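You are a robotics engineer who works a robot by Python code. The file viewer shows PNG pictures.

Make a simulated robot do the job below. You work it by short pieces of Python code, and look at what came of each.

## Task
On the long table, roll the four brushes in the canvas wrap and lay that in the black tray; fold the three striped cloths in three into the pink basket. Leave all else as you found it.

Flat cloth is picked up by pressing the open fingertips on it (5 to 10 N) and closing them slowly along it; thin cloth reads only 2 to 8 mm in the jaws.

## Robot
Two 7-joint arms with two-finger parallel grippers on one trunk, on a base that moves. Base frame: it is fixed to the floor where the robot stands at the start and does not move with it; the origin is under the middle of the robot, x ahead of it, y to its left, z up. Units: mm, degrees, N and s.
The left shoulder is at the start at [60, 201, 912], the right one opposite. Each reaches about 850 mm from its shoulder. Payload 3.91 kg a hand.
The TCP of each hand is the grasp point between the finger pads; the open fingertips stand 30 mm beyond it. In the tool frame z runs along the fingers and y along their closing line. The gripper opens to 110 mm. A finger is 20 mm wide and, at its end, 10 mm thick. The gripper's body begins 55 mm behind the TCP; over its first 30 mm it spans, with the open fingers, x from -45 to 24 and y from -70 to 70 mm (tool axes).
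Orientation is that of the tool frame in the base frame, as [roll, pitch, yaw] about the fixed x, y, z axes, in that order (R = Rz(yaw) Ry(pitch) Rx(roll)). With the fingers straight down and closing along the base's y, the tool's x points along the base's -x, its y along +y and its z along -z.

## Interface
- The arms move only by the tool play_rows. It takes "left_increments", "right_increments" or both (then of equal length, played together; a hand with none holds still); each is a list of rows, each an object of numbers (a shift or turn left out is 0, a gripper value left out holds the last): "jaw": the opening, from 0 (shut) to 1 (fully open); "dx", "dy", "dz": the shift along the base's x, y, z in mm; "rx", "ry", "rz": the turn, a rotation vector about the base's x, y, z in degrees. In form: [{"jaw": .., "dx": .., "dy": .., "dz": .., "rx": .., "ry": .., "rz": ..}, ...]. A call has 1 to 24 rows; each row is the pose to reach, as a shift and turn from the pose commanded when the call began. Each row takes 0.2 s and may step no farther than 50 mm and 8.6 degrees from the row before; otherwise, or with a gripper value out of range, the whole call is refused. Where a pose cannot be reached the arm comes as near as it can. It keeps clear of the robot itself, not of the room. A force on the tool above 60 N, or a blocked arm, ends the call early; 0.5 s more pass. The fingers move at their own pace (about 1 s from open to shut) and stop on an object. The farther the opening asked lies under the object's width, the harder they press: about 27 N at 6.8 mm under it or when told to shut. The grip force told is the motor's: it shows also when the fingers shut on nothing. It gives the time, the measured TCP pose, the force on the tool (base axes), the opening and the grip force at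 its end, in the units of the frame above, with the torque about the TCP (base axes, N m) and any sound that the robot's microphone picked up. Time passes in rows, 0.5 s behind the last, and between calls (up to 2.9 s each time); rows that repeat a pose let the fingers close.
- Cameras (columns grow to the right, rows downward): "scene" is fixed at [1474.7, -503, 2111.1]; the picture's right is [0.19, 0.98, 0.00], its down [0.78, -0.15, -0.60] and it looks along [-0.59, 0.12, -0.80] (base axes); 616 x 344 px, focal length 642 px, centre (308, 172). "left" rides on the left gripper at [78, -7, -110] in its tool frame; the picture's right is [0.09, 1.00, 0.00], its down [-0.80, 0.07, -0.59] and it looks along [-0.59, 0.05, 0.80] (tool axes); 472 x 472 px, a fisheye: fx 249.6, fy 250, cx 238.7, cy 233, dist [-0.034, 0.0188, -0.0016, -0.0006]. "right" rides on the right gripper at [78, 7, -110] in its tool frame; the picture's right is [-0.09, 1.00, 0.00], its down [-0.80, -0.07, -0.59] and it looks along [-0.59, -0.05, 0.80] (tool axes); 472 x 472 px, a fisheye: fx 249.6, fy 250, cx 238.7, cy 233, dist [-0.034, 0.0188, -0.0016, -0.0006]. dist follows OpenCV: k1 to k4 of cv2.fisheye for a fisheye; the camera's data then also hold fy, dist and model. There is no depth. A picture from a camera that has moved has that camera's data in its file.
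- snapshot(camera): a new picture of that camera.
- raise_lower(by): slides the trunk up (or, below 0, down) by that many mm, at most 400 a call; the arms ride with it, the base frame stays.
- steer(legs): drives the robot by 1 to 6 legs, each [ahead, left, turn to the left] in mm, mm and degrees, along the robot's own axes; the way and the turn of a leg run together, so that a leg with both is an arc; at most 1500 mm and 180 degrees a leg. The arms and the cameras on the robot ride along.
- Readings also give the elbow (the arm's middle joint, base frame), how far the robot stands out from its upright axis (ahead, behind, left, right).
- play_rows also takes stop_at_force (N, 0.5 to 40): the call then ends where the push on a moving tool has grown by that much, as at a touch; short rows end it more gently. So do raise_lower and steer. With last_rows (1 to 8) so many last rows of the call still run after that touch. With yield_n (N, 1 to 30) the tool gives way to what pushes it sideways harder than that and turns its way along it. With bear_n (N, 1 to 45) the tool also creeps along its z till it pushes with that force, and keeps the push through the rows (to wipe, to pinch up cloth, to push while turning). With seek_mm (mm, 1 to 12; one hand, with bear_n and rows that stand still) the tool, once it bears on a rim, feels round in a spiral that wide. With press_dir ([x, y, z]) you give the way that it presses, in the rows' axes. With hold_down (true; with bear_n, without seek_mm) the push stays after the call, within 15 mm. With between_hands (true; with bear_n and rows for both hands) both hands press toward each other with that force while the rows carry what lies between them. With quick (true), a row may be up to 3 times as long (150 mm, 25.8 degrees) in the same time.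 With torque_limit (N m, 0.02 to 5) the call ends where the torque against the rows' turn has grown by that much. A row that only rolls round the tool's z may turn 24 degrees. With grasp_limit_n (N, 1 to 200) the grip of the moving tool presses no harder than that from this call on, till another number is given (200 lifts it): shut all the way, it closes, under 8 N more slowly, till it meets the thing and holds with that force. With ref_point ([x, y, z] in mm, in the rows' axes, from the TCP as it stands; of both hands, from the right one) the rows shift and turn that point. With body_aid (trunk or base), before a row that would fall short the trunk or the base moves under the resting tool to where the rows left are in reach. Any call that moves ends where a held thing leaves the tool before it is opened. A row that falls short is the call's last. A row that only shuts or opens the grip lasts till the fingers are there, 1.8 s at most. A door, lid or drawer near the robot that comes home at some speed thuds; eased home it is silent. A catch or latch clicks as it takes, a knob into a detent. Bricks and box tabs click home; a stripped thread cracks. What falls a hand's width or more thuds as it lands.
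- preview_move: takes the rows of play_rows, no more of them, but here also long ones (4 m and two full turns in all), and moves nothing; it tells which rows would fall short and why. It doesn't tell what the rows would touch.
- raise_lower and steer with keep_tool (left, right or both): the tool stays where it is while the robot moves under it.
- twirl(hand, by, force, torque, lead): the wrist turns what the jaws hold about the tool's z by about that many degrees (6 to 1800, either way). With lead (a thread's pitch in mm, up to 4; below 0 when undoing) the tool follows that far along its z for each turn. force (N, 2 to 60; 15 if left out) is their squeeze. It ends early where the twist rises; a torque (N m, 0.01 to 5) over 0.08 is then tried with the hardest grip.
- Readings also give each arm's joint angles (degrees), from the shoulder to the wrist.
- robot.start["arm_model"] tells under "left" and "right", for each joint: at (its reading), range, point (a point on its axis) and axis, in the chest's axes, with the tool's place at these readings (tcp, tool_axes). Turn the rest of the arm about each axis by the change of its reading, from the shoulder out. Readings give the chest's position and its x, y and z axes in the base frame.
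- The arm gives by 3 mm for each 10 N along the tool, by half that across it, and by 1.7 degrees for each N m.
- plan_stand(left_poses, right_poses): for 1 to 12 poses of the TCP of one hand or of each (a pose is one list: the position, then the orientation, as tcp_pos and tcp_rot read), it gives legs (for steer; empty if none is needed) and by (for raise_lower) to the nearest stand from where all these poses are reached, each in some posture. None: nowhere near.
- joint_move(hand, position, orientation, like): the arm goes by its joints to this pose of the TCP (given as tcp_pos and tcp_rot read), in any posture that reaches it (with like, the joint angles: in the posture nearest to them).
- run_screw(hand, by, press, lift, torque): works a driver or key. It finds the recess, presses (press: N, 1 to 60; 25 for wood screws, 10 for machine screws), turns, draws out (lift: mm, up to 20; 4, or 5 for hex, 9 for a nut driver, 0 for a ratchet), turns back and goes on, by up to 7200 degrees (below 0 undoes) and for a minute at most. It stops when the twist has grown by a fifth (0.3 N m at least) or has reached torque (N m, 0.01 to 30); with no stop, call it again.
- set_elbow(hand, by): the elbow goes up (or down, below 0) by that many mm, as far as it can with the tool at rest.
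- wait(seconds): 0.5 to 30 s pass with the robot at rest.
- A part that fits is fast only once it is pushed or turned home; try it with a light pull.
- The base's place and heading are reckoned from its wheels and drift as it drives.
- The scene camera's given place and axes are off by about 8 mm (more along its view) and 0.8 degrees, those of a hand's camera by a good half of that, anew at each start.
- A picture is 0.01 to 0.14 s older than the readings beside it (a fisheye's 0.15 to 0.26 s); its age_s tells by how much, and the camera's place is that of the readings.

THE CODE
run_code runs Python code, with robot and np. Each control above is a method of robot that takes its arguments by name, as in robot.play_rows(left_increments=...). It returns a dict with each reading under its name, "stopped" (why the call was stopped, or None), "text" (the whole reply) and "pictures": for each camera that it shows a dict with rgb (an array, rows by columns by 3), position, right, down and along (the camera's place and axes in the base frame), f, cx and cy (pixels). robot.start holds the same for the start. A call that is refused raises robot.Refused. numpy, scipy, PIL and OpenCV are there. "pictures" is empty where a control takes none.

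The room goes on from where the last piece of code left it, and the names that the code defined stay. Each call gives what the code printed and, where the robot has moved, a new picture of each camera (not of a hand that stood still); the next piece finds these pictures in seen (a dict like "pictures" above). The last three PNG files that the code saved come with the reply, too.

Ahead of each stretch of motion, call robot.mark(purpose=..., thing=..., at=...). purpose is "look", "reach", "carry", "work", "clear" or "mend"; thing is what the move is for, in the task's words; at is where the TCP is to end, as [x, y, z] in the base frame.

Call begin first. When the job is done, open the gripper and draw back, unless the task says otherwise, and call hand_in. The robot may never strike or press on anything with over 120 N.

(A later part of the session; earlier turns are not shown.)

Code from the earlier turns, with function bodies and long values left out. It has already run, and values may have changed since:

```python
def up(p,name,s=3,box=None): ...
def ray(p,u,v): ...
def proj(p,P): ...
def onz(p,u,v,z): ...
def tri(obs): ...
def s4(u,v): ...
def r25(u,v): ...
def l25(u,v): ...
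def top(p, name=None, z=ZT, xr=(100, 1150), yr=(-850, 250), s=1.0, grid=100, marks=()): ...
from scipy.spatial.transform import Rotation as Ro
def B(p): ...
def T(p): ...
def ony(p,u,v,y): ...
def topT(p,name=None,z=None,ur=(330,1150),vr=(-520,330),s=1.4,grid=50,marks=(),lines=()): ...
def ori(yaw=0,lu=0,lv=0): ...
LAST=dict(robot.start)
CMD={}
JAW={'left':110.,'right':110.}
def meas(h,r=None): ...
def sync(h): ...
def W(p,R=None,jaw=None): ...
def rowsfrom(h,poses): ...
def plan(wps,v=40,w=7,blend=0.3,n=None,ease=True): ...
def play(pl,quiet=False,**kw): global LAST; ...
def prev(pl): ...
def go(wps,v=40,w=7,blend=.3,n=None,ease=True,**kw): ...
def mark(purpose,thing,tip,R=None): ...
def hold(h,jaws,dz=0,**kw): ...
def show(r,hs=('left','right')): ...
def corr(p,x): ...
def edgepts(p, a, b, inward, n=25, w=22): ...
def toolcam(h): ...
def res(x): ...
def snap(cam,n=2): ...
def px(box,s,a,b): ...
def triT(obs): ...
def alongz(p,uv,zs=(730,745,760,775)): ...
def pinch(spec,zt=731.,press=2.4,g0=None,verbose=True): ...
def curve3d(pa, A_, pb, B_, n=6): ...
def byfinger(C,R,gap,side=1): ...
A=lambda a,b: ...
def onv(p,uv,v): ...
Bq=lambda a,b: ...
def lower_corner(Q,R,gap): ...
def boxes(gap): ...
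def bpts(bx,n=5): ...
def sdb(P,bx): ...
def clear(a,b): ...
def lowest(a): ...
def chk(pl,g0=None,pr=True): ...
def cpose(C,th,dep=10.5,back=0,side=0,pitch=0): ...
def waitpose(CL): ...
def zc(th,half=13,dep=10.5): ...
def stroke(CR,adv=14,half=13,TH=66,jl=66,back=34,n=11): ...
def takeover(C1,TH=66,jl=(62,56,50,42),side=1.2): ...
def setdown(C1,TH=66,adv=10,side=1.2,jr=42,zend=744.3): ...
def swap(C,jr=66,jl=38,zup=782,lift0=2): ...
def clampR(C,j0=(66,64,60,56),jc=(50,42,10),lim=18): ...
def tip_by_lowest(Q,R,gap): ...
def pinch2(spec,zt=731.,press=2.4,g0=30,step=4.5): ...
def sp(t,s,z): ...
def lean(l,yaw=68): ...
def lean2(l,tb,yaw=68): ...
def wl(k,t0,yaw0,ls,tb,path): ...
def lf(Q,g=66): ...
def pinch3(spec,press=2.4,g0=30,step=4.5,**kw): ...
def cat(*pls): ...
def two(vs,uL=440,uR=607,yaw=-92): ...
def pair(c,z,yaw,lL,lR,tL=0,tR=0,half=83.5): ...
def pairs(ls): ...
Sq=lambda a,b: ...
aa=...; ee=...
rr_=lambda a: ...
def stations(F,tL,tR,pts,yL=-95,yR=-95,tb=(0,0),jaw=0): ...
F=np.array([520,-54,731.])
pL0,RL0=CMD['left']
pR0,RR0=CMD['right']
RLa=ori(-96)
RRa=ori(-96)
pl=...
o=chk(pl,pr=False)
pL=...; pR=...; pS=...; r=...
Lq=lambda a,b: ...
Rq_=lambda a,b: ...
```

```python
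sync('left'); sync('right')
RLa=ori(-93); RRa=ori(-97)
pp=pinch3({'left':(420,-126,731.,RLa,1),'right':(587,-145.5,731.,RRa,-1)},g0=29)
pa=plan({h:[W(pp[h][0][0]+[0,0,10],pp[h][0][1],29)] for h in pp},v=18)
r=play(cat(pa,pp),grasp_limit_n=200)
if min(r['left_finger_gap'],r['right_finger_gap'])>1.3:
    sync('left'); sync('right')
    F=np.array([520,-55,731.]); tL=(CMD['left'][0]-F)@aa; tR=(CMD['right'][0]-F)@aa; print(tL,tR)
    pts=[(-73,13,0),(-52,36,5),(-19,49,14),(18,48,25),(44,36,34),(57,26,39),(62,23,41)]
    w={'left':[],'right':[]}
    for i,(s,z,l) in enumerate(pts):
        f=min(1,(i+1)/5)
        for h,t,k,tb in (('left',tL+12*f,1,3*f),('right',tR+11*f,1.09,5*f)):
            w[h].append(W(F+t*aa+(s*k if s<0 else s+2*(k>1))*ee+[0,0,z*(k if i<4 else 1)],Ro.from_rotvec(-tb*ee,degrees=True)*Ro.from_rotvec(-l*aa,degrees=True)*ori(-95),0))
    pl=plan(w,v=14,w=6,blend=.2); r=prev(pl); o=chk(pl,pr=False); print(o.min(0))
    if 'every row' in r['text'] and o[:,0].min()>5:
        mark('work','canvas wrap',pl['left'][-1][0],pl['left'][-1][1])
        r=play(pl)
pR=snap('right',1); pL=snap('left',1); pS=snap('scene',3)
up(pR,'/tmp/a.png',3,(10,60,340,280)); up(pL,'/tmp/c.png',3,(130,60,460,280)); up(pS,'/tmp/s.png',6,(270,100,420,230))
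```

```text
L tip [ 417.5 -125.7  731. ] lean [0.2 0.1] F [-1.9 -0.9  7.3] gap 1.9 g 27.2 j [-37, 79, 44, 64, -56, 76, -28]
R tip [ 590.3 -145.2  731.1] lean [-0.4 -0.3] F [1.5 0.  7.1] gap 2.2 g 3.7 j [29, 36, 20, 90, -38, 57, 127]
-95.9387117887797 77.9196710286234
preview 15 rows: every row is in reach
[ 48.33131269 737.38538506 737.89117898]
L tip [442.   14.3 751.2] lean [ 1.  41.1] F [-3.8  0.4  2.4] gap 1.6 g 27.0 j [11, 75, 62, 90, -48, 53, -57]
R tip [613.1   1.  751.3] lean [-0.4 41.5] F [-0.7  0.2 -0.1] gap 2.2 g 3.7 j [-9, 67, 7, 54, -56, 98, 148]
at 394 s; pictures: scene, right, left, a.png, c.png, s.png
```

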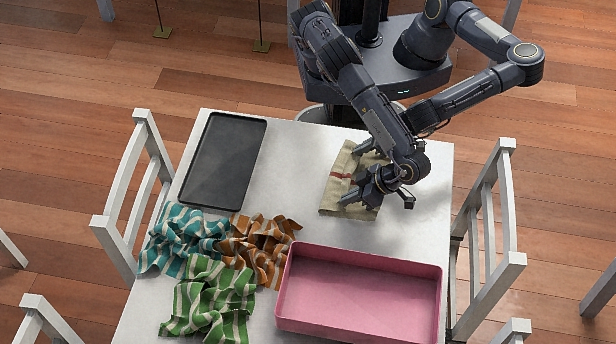

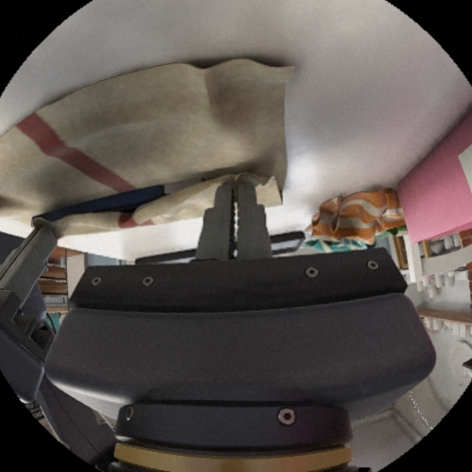

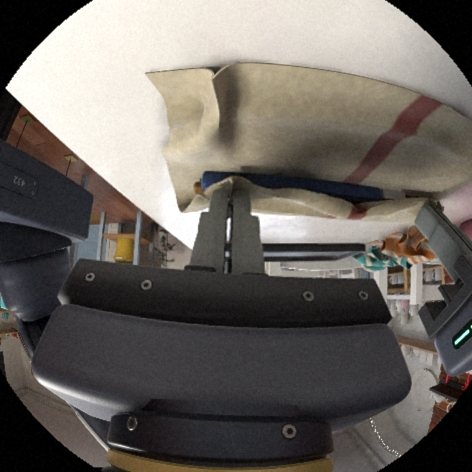

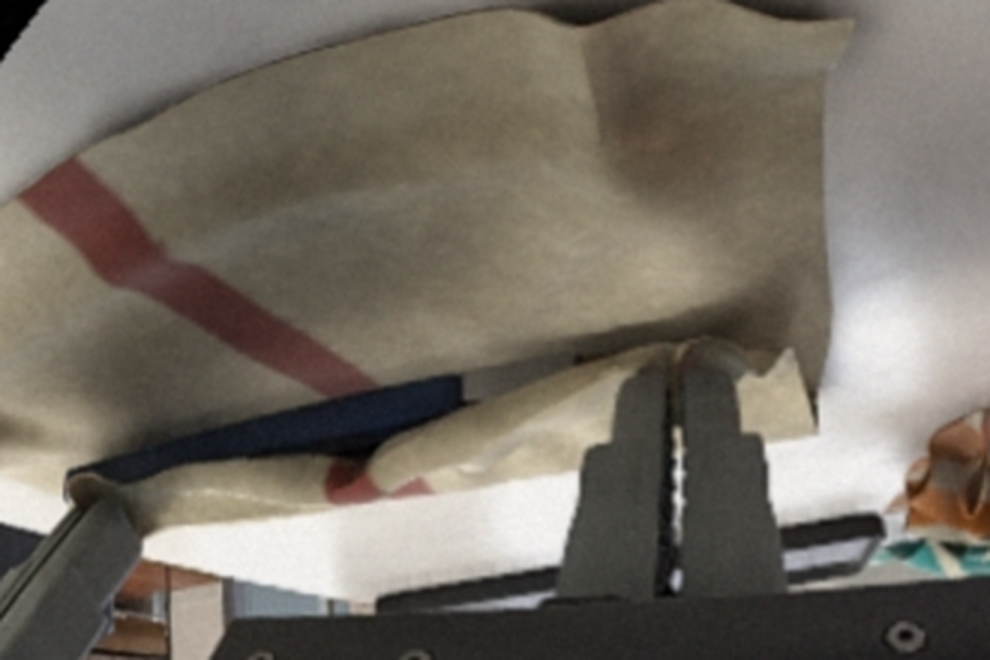

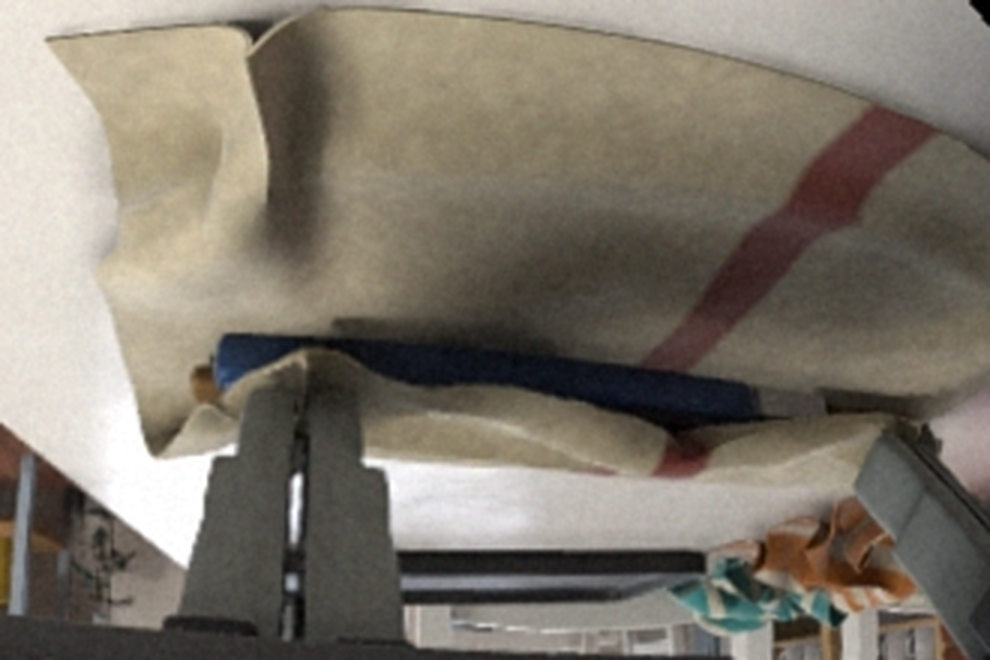

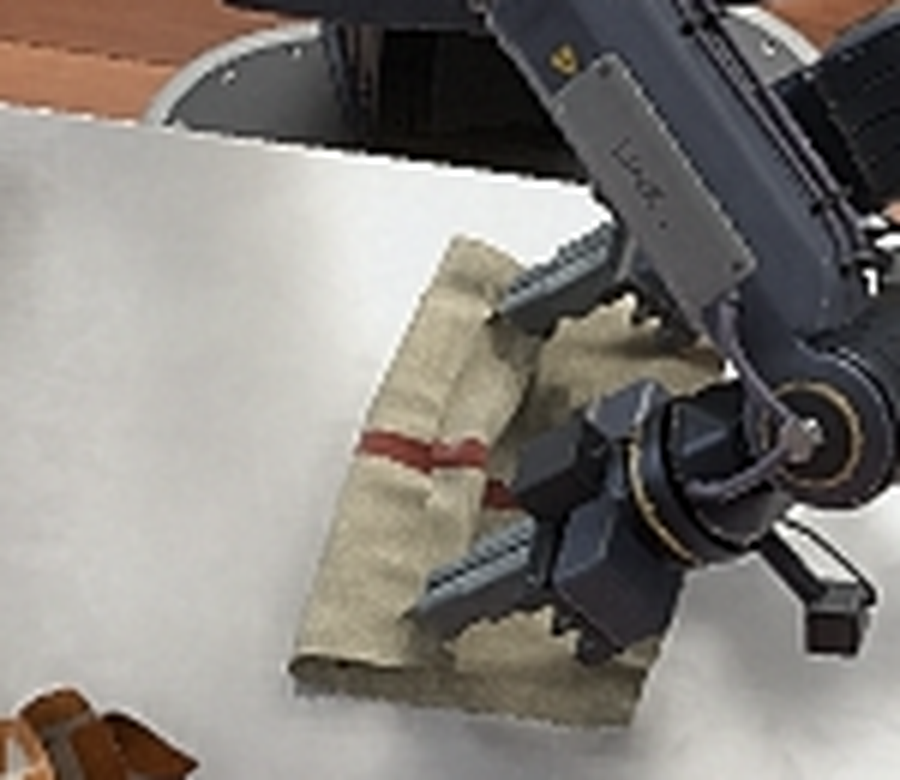

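```python
sync('left'); sync('right')
pL0,RL0=CMD['left']; pR0,RR0=CMD['right']
r=play({'left':[(pL0+[0,0,1],RL0,20)],'right':[(pR0+[0,0,1],RR0,20)]},quiet=True)
Rv=ori(-95,0,-8)
pa=plan({'left':[W(pL0+[0,8,14],ori(-95,0,34),20),W([446,-2,776],ori(-95,0,14),8),W([447,-18,766],ori(-95,0,-2),0),W([448,-19,748.3],Rv,0)],
         'right':[W(pR0+[0,6,14],ori(-95,-3,32),20),W([610,-16,776],ori(-95,0,14),8),W([605,-32,767],ori(-95,0,-2),0),W([604,-33,750],Rv,0)]},v=14,w=7,blend=.15)
o=chk(pa,pr=False); r=prev(pa)
if 'every row' in r['text'] and o[:,0].min()>5:
    r=play(pa)
pR=snap('right',1); pL=snap('left',1); pS=snap('scene',3)
up(pR,'/tmp/a.png',3,(10,60,340,280)); up(pL,'/tmp/c.png',3,(130,60,460,280)); up(pS,'/tmp/s.png',6,(270,100,420,230))
```

```text
preview 10 rows: every row is in reach
L tip [448.2 -20.3 747.7] lean [-0.  -7.9] F [ 0.5 -0.4 -0.3] gap 0.0 g 18.8 j [-29, 73, 42, 69, -59, 82, -36]
R tip [604.  -33.5 750.4] lean [ 0.2 -8.1] F [-0.1  0.1 -0.4] gap 0.0 g 20.7 j [23, 42, 27, 82, -36, 60, 132]
at 397 s; pictures: scene, right, left, a.png, c.png, s.png
```

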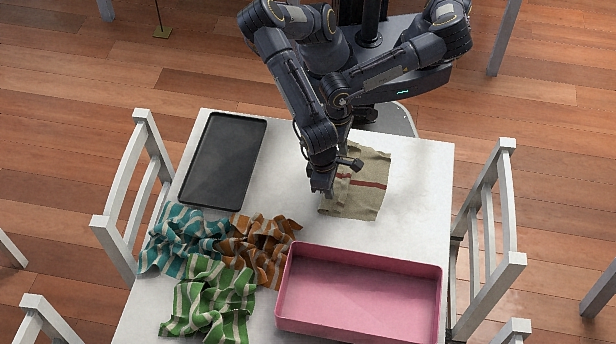

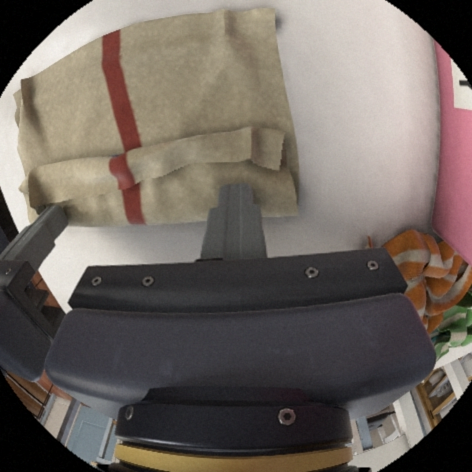

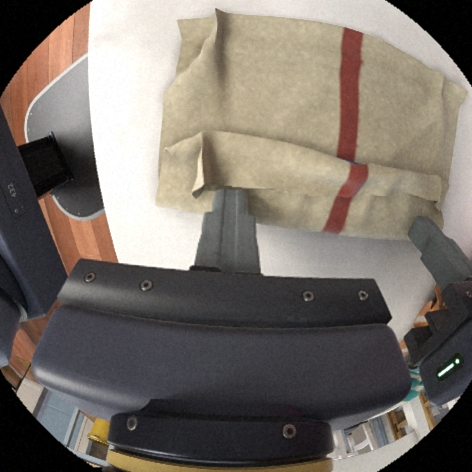

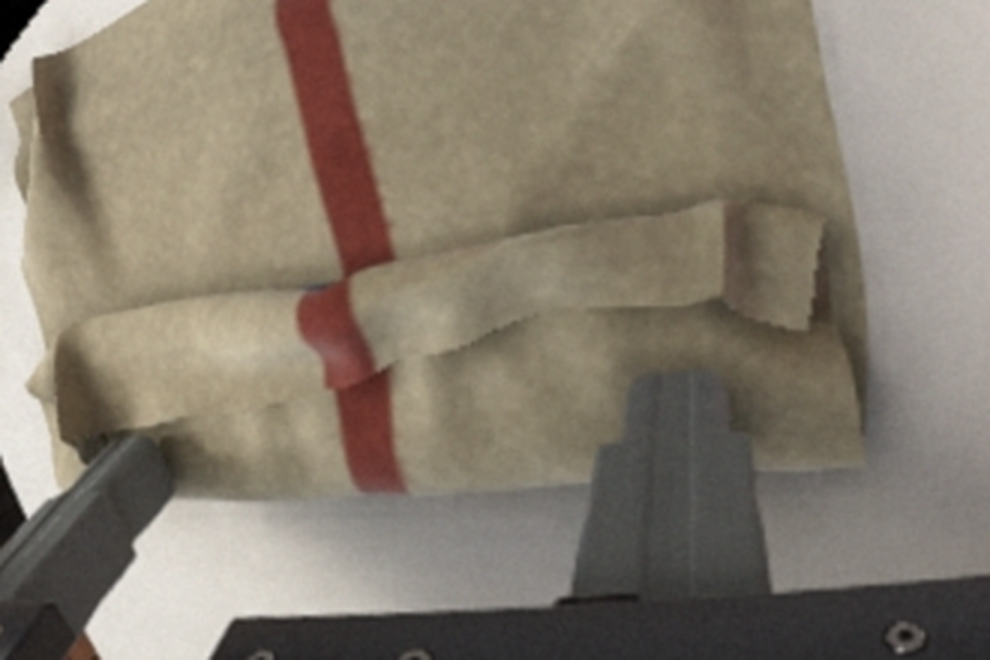

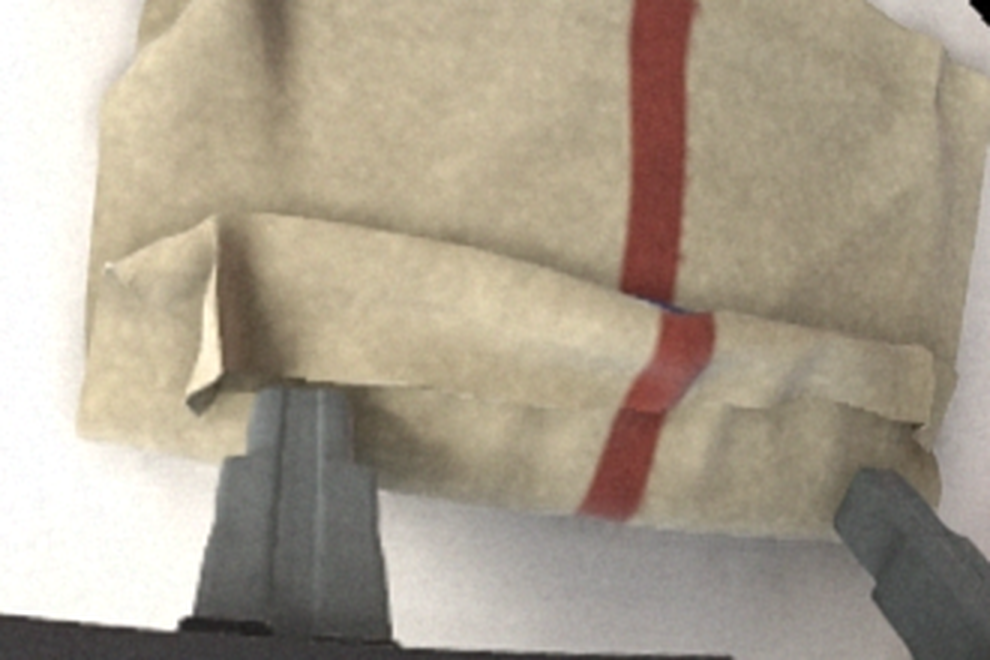

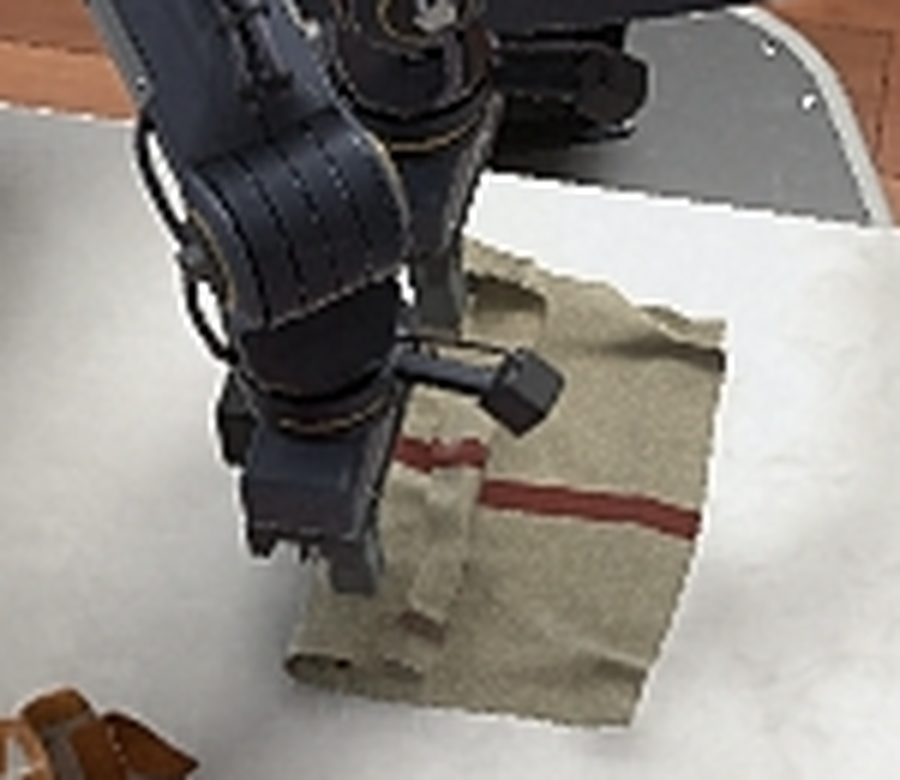

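```python
import linecache
pL=snap('left');pR=snap('right');pS=snap('scene')
up(pL,'L.png',2);up(pR,'R.png',2);up(pS,'S.png',2.5)
show(LAST); print(CMD['left'][0],CMD['right'][0],JAW); print(aa,ee)
```

```text
L tip [448.2 -20.3 747.7] lean [-0.  -7.9] F [ 0.5 -0.4 -0.3] gap 0.0 g 18.8 j [-29, 73, 42, 69, -59, 82, -36]
R tip [604.  -33.5 750.4] lean [ 0.2 -8.1] F [-0.1  0.1 -0.4] gap 0.0 g 20.7 j [23, 42, 27, 82, -36, 60, 132]
[448.  -19.  748.3] [604. -33. 750.] {'left': 0.0, 'right': 0.0}
[ 0.9961947  -0.08715574  0.        ] [ 0.08715574  0.9961947  -0.        ]
at 397 s; pictures: L.png, R.png, S.png
```

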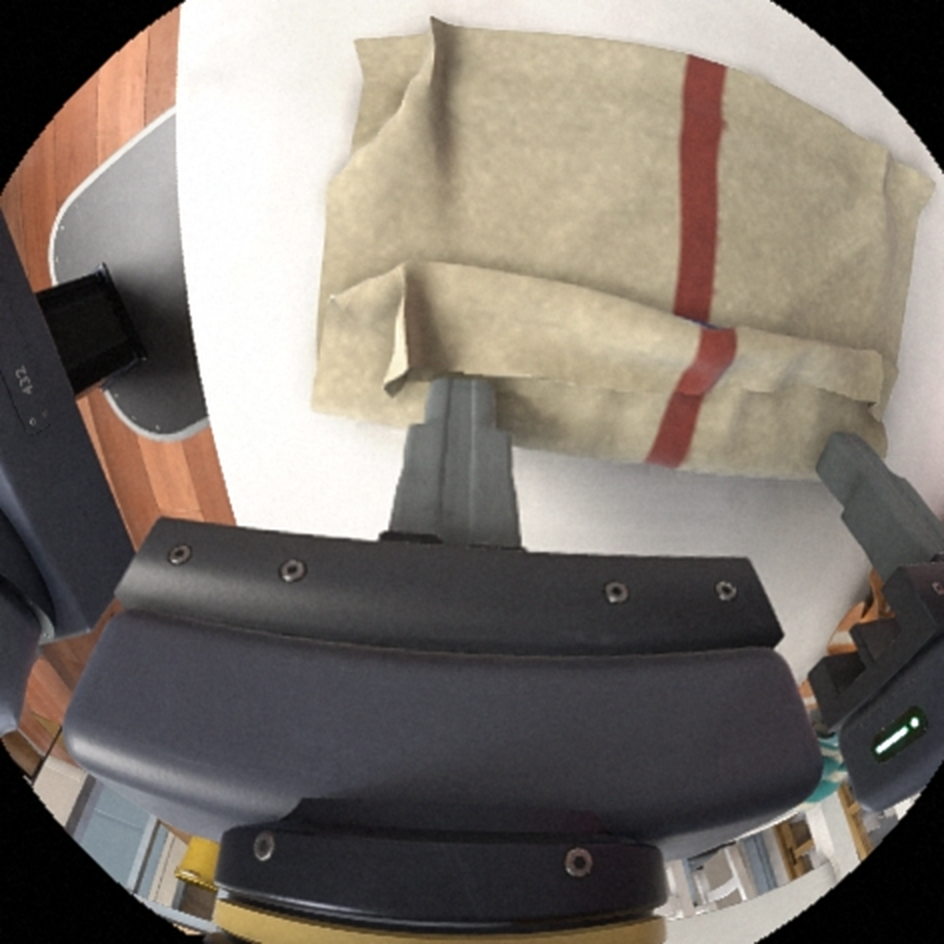

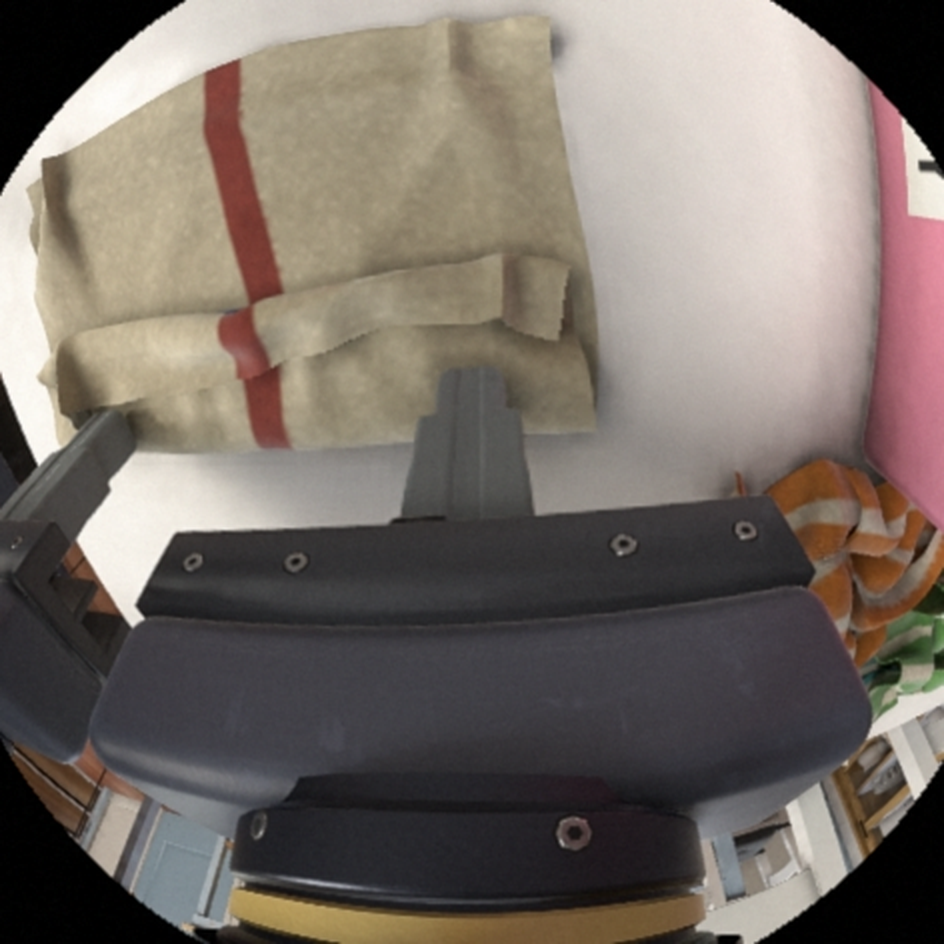

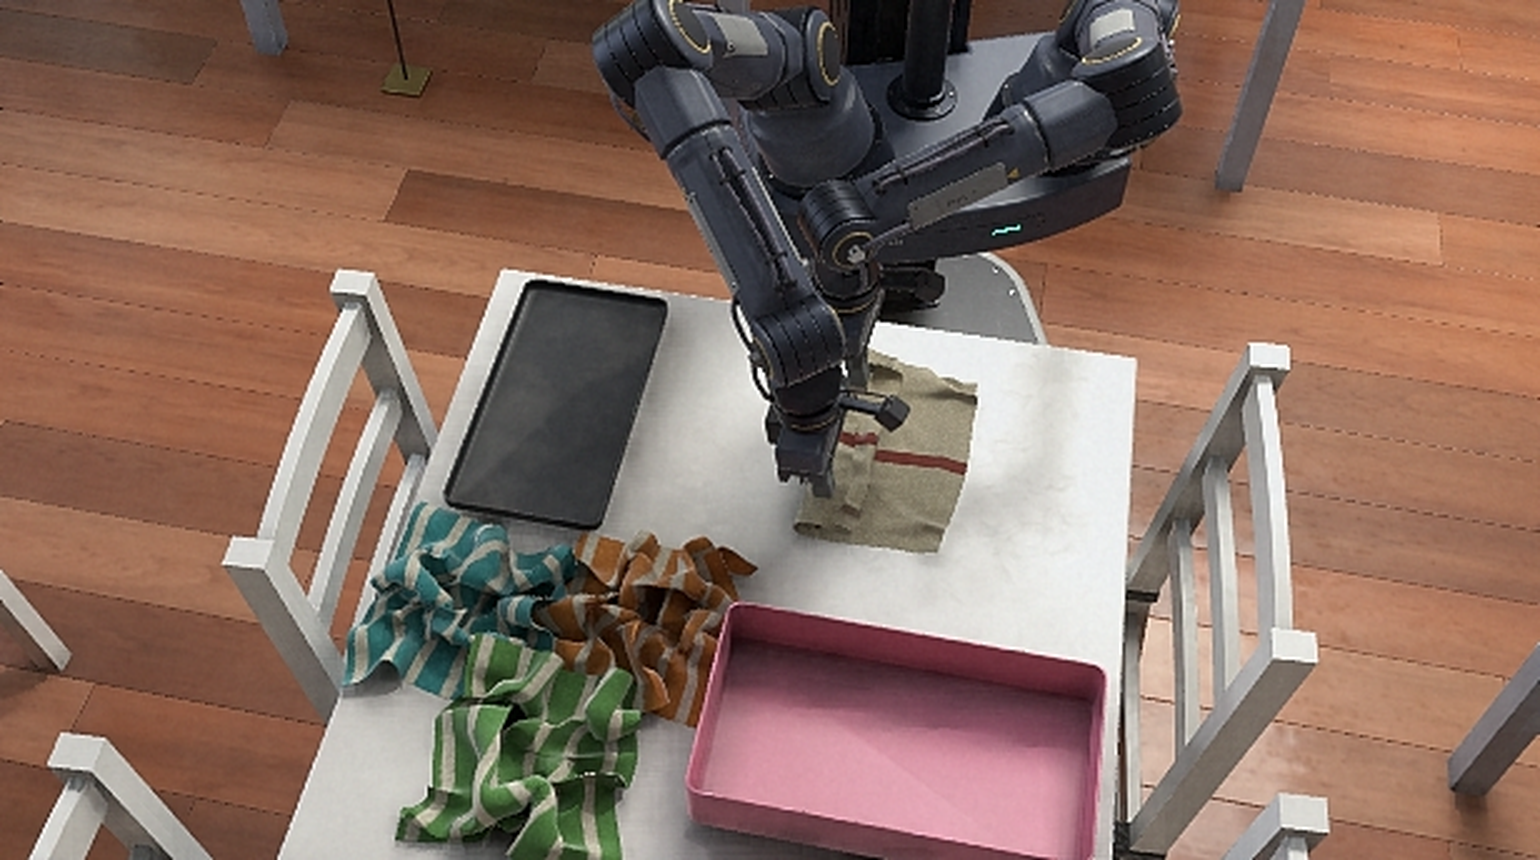

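```python
R8=ori(-95,0,-8); R0_=ori(-95,0,0)
wp={'left':[W([450,-5,746.2],R8),W([453,22,745.5],R8),W([457,42,740],R0_),W([459,56,738],R0_)],
    'right':[W([604,-20,748.3],R8),W([603,8,747.5],R8),W([603,28,741],R0_),W([603,42,738],R0_)]}
pl=plan(wp,v=12,w=4)
print(chk(pl,pr=False).min(0)); prev(pl)
mark('work','canvas wrap',[603,42,738],R0_)
r=play(pl)
pL=snap('left');pR=snap('right');pS=snap('scene')
up(pL,'L.png',2);up(pR,'R.png',2);up(pS,'S.png',5,(270,100,440,250))
```

```text
[ 24.67221692 738.         738.        ]
preview 9 rows: every row is in reach
L tip [459.7  53.1 743. ] lean [0.1 0.7] F [-0.8 -3.1 12.3] gap 0.0 g 18.8 j [-14, 68, 45, 79, -59, 74, -43]
R tip [602.8  41.5 737.8] lean [ 0.1 -0.1] F [ 0.3  0.1 -0.3] gap 0.0 g 20.7 j [7, 51, 21, 74, -40, 66, 143]
at 399 s; pictures: scene, right, left, L.png, R.png, S.png
```

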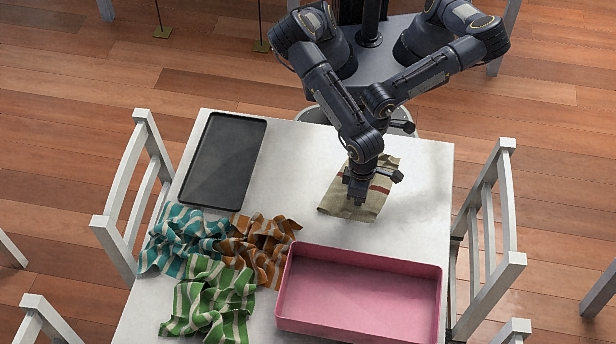

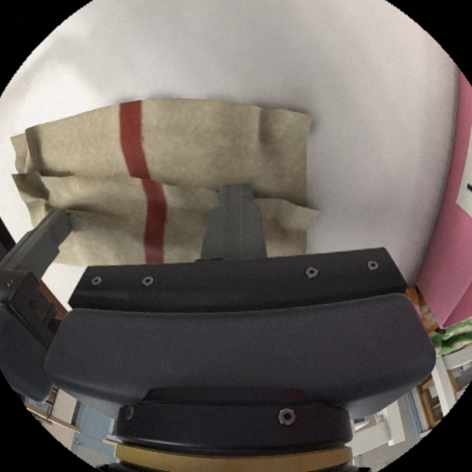

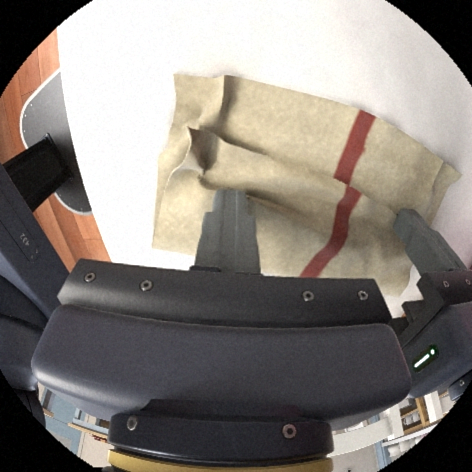

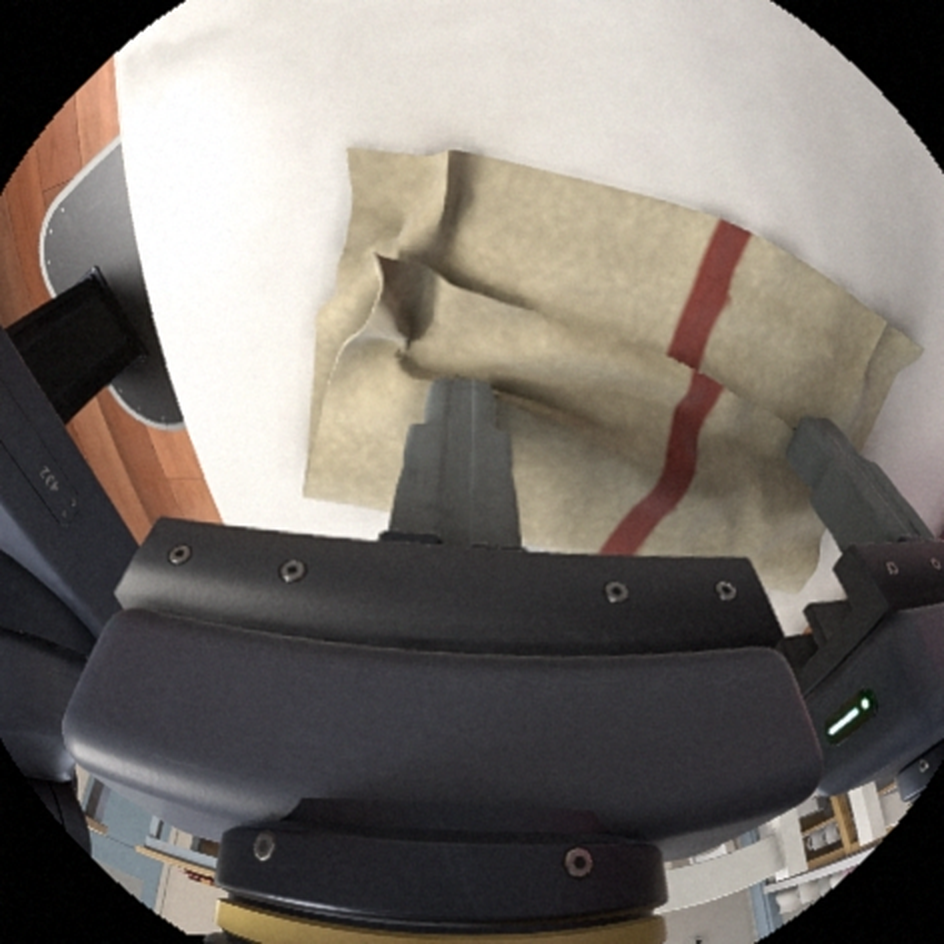

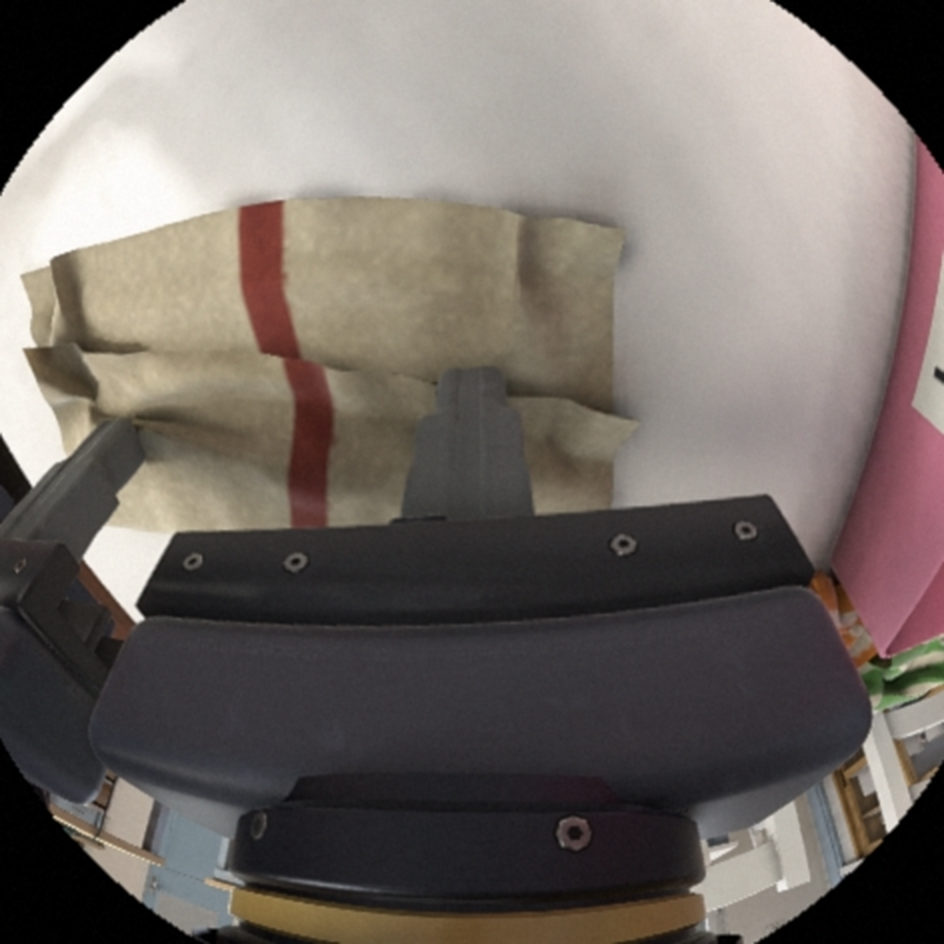

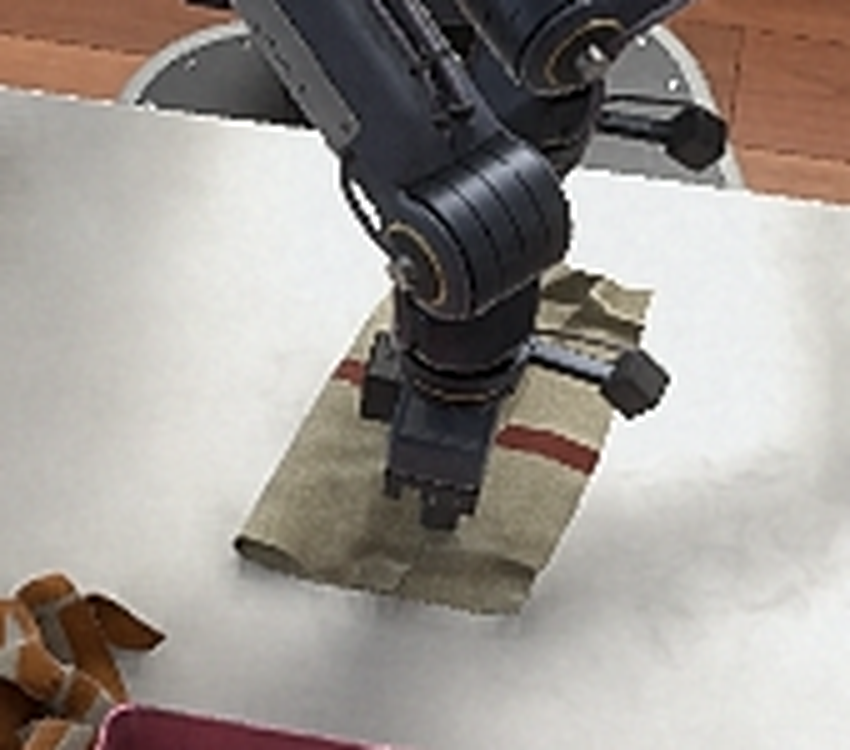

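```python
topT(pL,'a.png',z=735,ur=(370,690),vr=(-100,170),s=3,grid=25,marks=[(459.7,53),(603,41.5)])
topT(pR,'b.png',z=735,ur=(370,690),vr=(-100,170),s=3,grid=25,marks=[(459.7,53),(603,41.5)])
topT(pS,'c.png',z=735,ur=(370,690),vr=(-100,170),s=3,grid=25,marks=[(459.7,53),(603,41.5)])
```

```text
at 399 s; pictures: a.png, b.png, c.png
```

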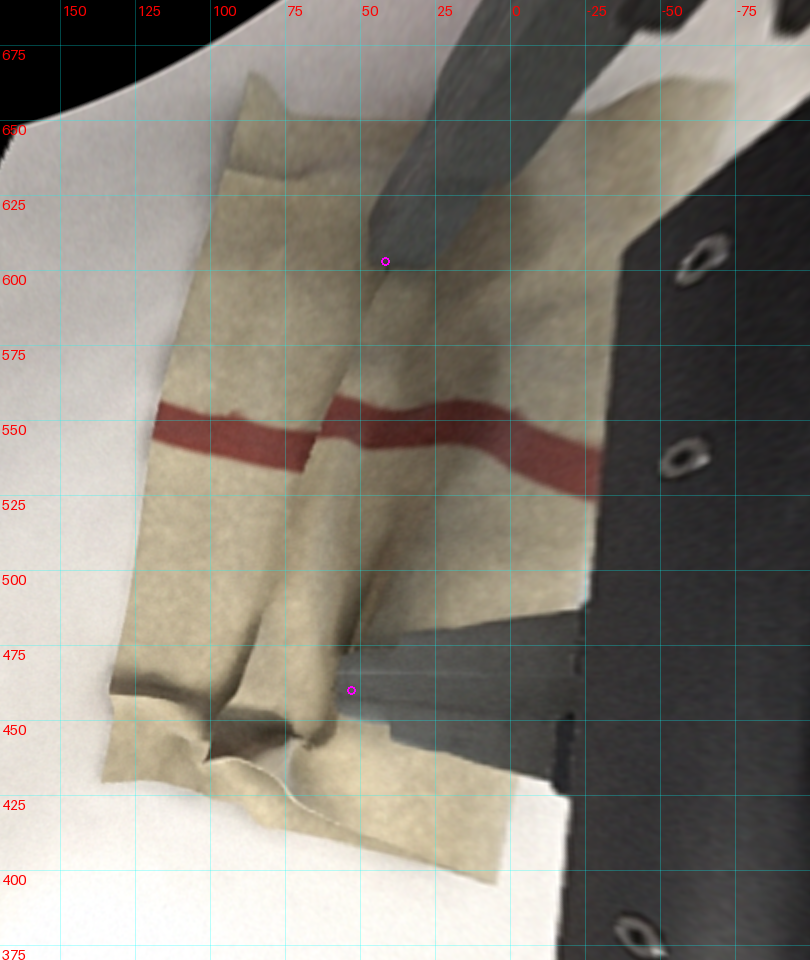

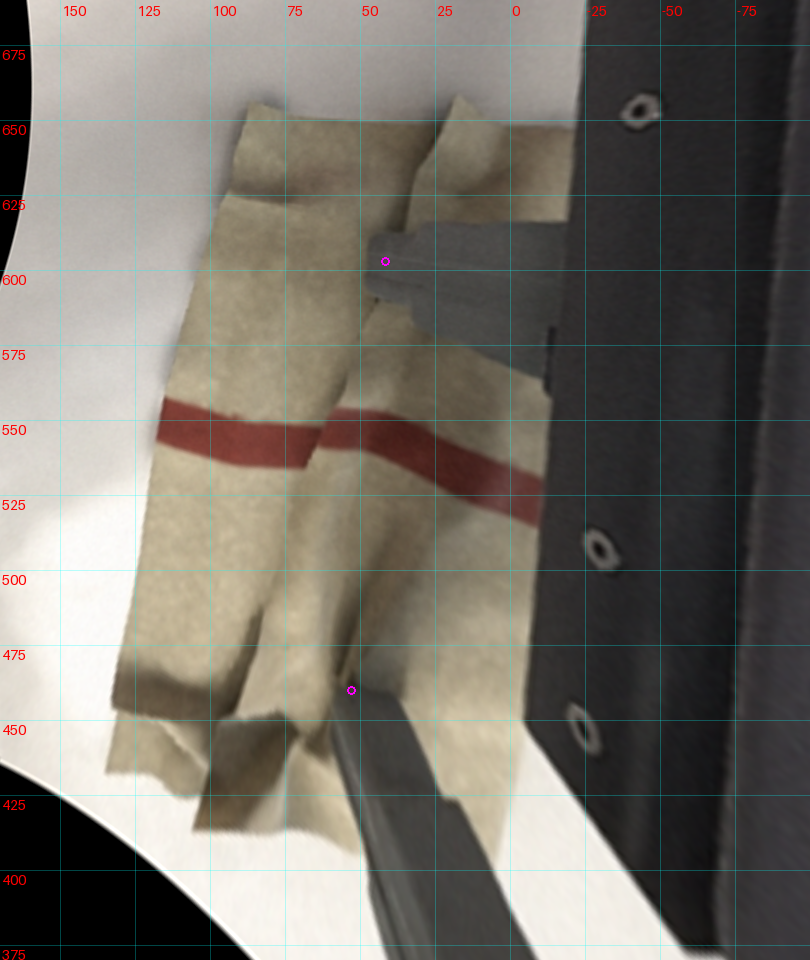

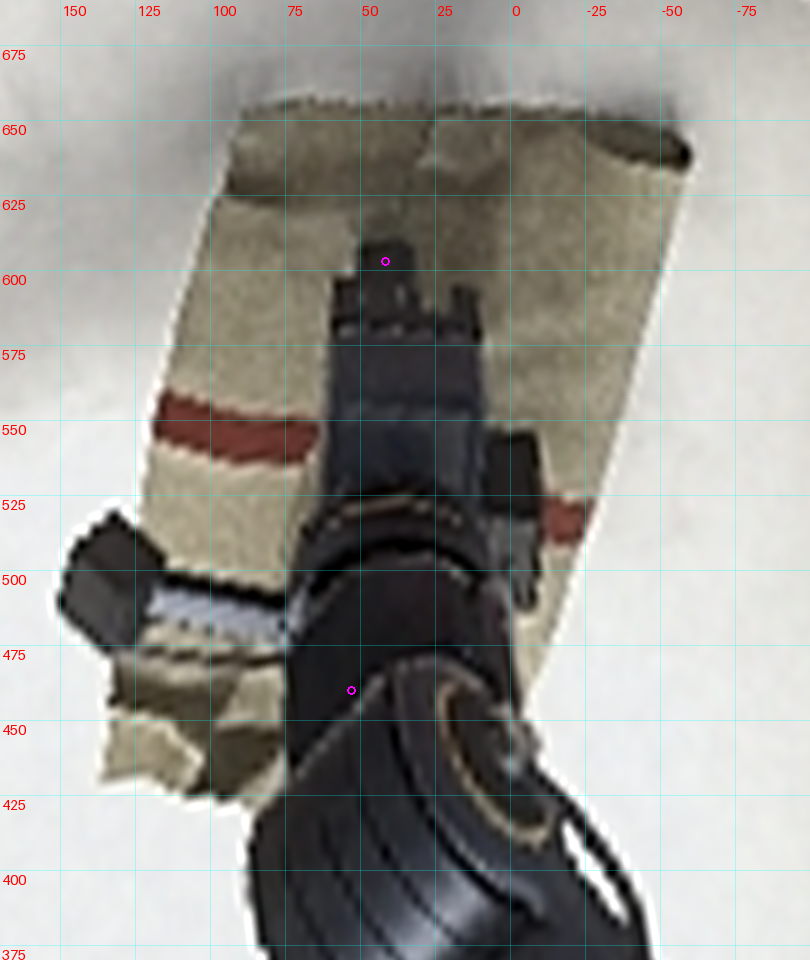

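```python
ks=sorted([k for k in linecache.cache if k.startswith('code')],key=lambda k:int(k[4:]))
sync('left'); sync('right')
aa=np.array([np.cos(np.radians(-13.5)),np.sin(np.radians(-13.5)),0]); ee=np.array([-aa[1],aa[0],0])
pL0,RL0=CMD['left']; pR0,RR0=CMD['right']
lean=lambda l,y,b=0: Ro.from_rotvec(-b*ee,degrees=True)*Ro.from_rotvec(-l*aa,degrees=True)*ori(y)
RLa=lean(15,-99); RRa=lean(15,-104)
mark('reach','canvas wrap',[453,122,731],RLa)
pl=plan({'left':[W(pL0+[0,0,16],RL0,0),W([456,85,772],lean(7,-97),22),W([453,121,762],RLa,30)],
         'right':[W(pR0+[0,0,14],RR0,0),W([612,62,764],lean(7,-100),22),W([621,85,756],RRa,30)]},v=18,w=6,blend=.25)
o=chk(pl,pr=False); print(o.min(0)); r=prev(pl)
if 'every row' in r['text'] and o[:,0].min()>5:
    r=play(pl)
pL=snap('left',3);pR=snap('right',3);pS=snap('scene',5)
topT(pL,'a.png',z=733,ur=(370,690),vr=(-100,170),s=3,grid=25)
topT(pR,'b.png',z=733,ur=(370,690),vr=(-100,170),s=3,grid=25)
topT(pS,'c.png',z=737,ur=(370,690),vr=(-100,170),s=3,grid=25)
```

```text
[ 23.55923441 751.41734131 745.23975979]
preview 7 rows: every row is in reach
L tip [452. 123. 756.] lean [ 3.4 13.9] F [-1.4 -0.1  0.2] gap 29.8 g 0.1 j [4, 63, 52, 83, -51, 72, -60]
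R tip [621.4  85.7 756.8] lean [ 3.6 14.7] F [-0.2 -0.2 -0.8] gap 29.4 g 0.0 j [-6, 65, 15, 47, -42, 90, 150]
at 401 s; pictures: scene, right, left, a.png, b.png, c.png
```

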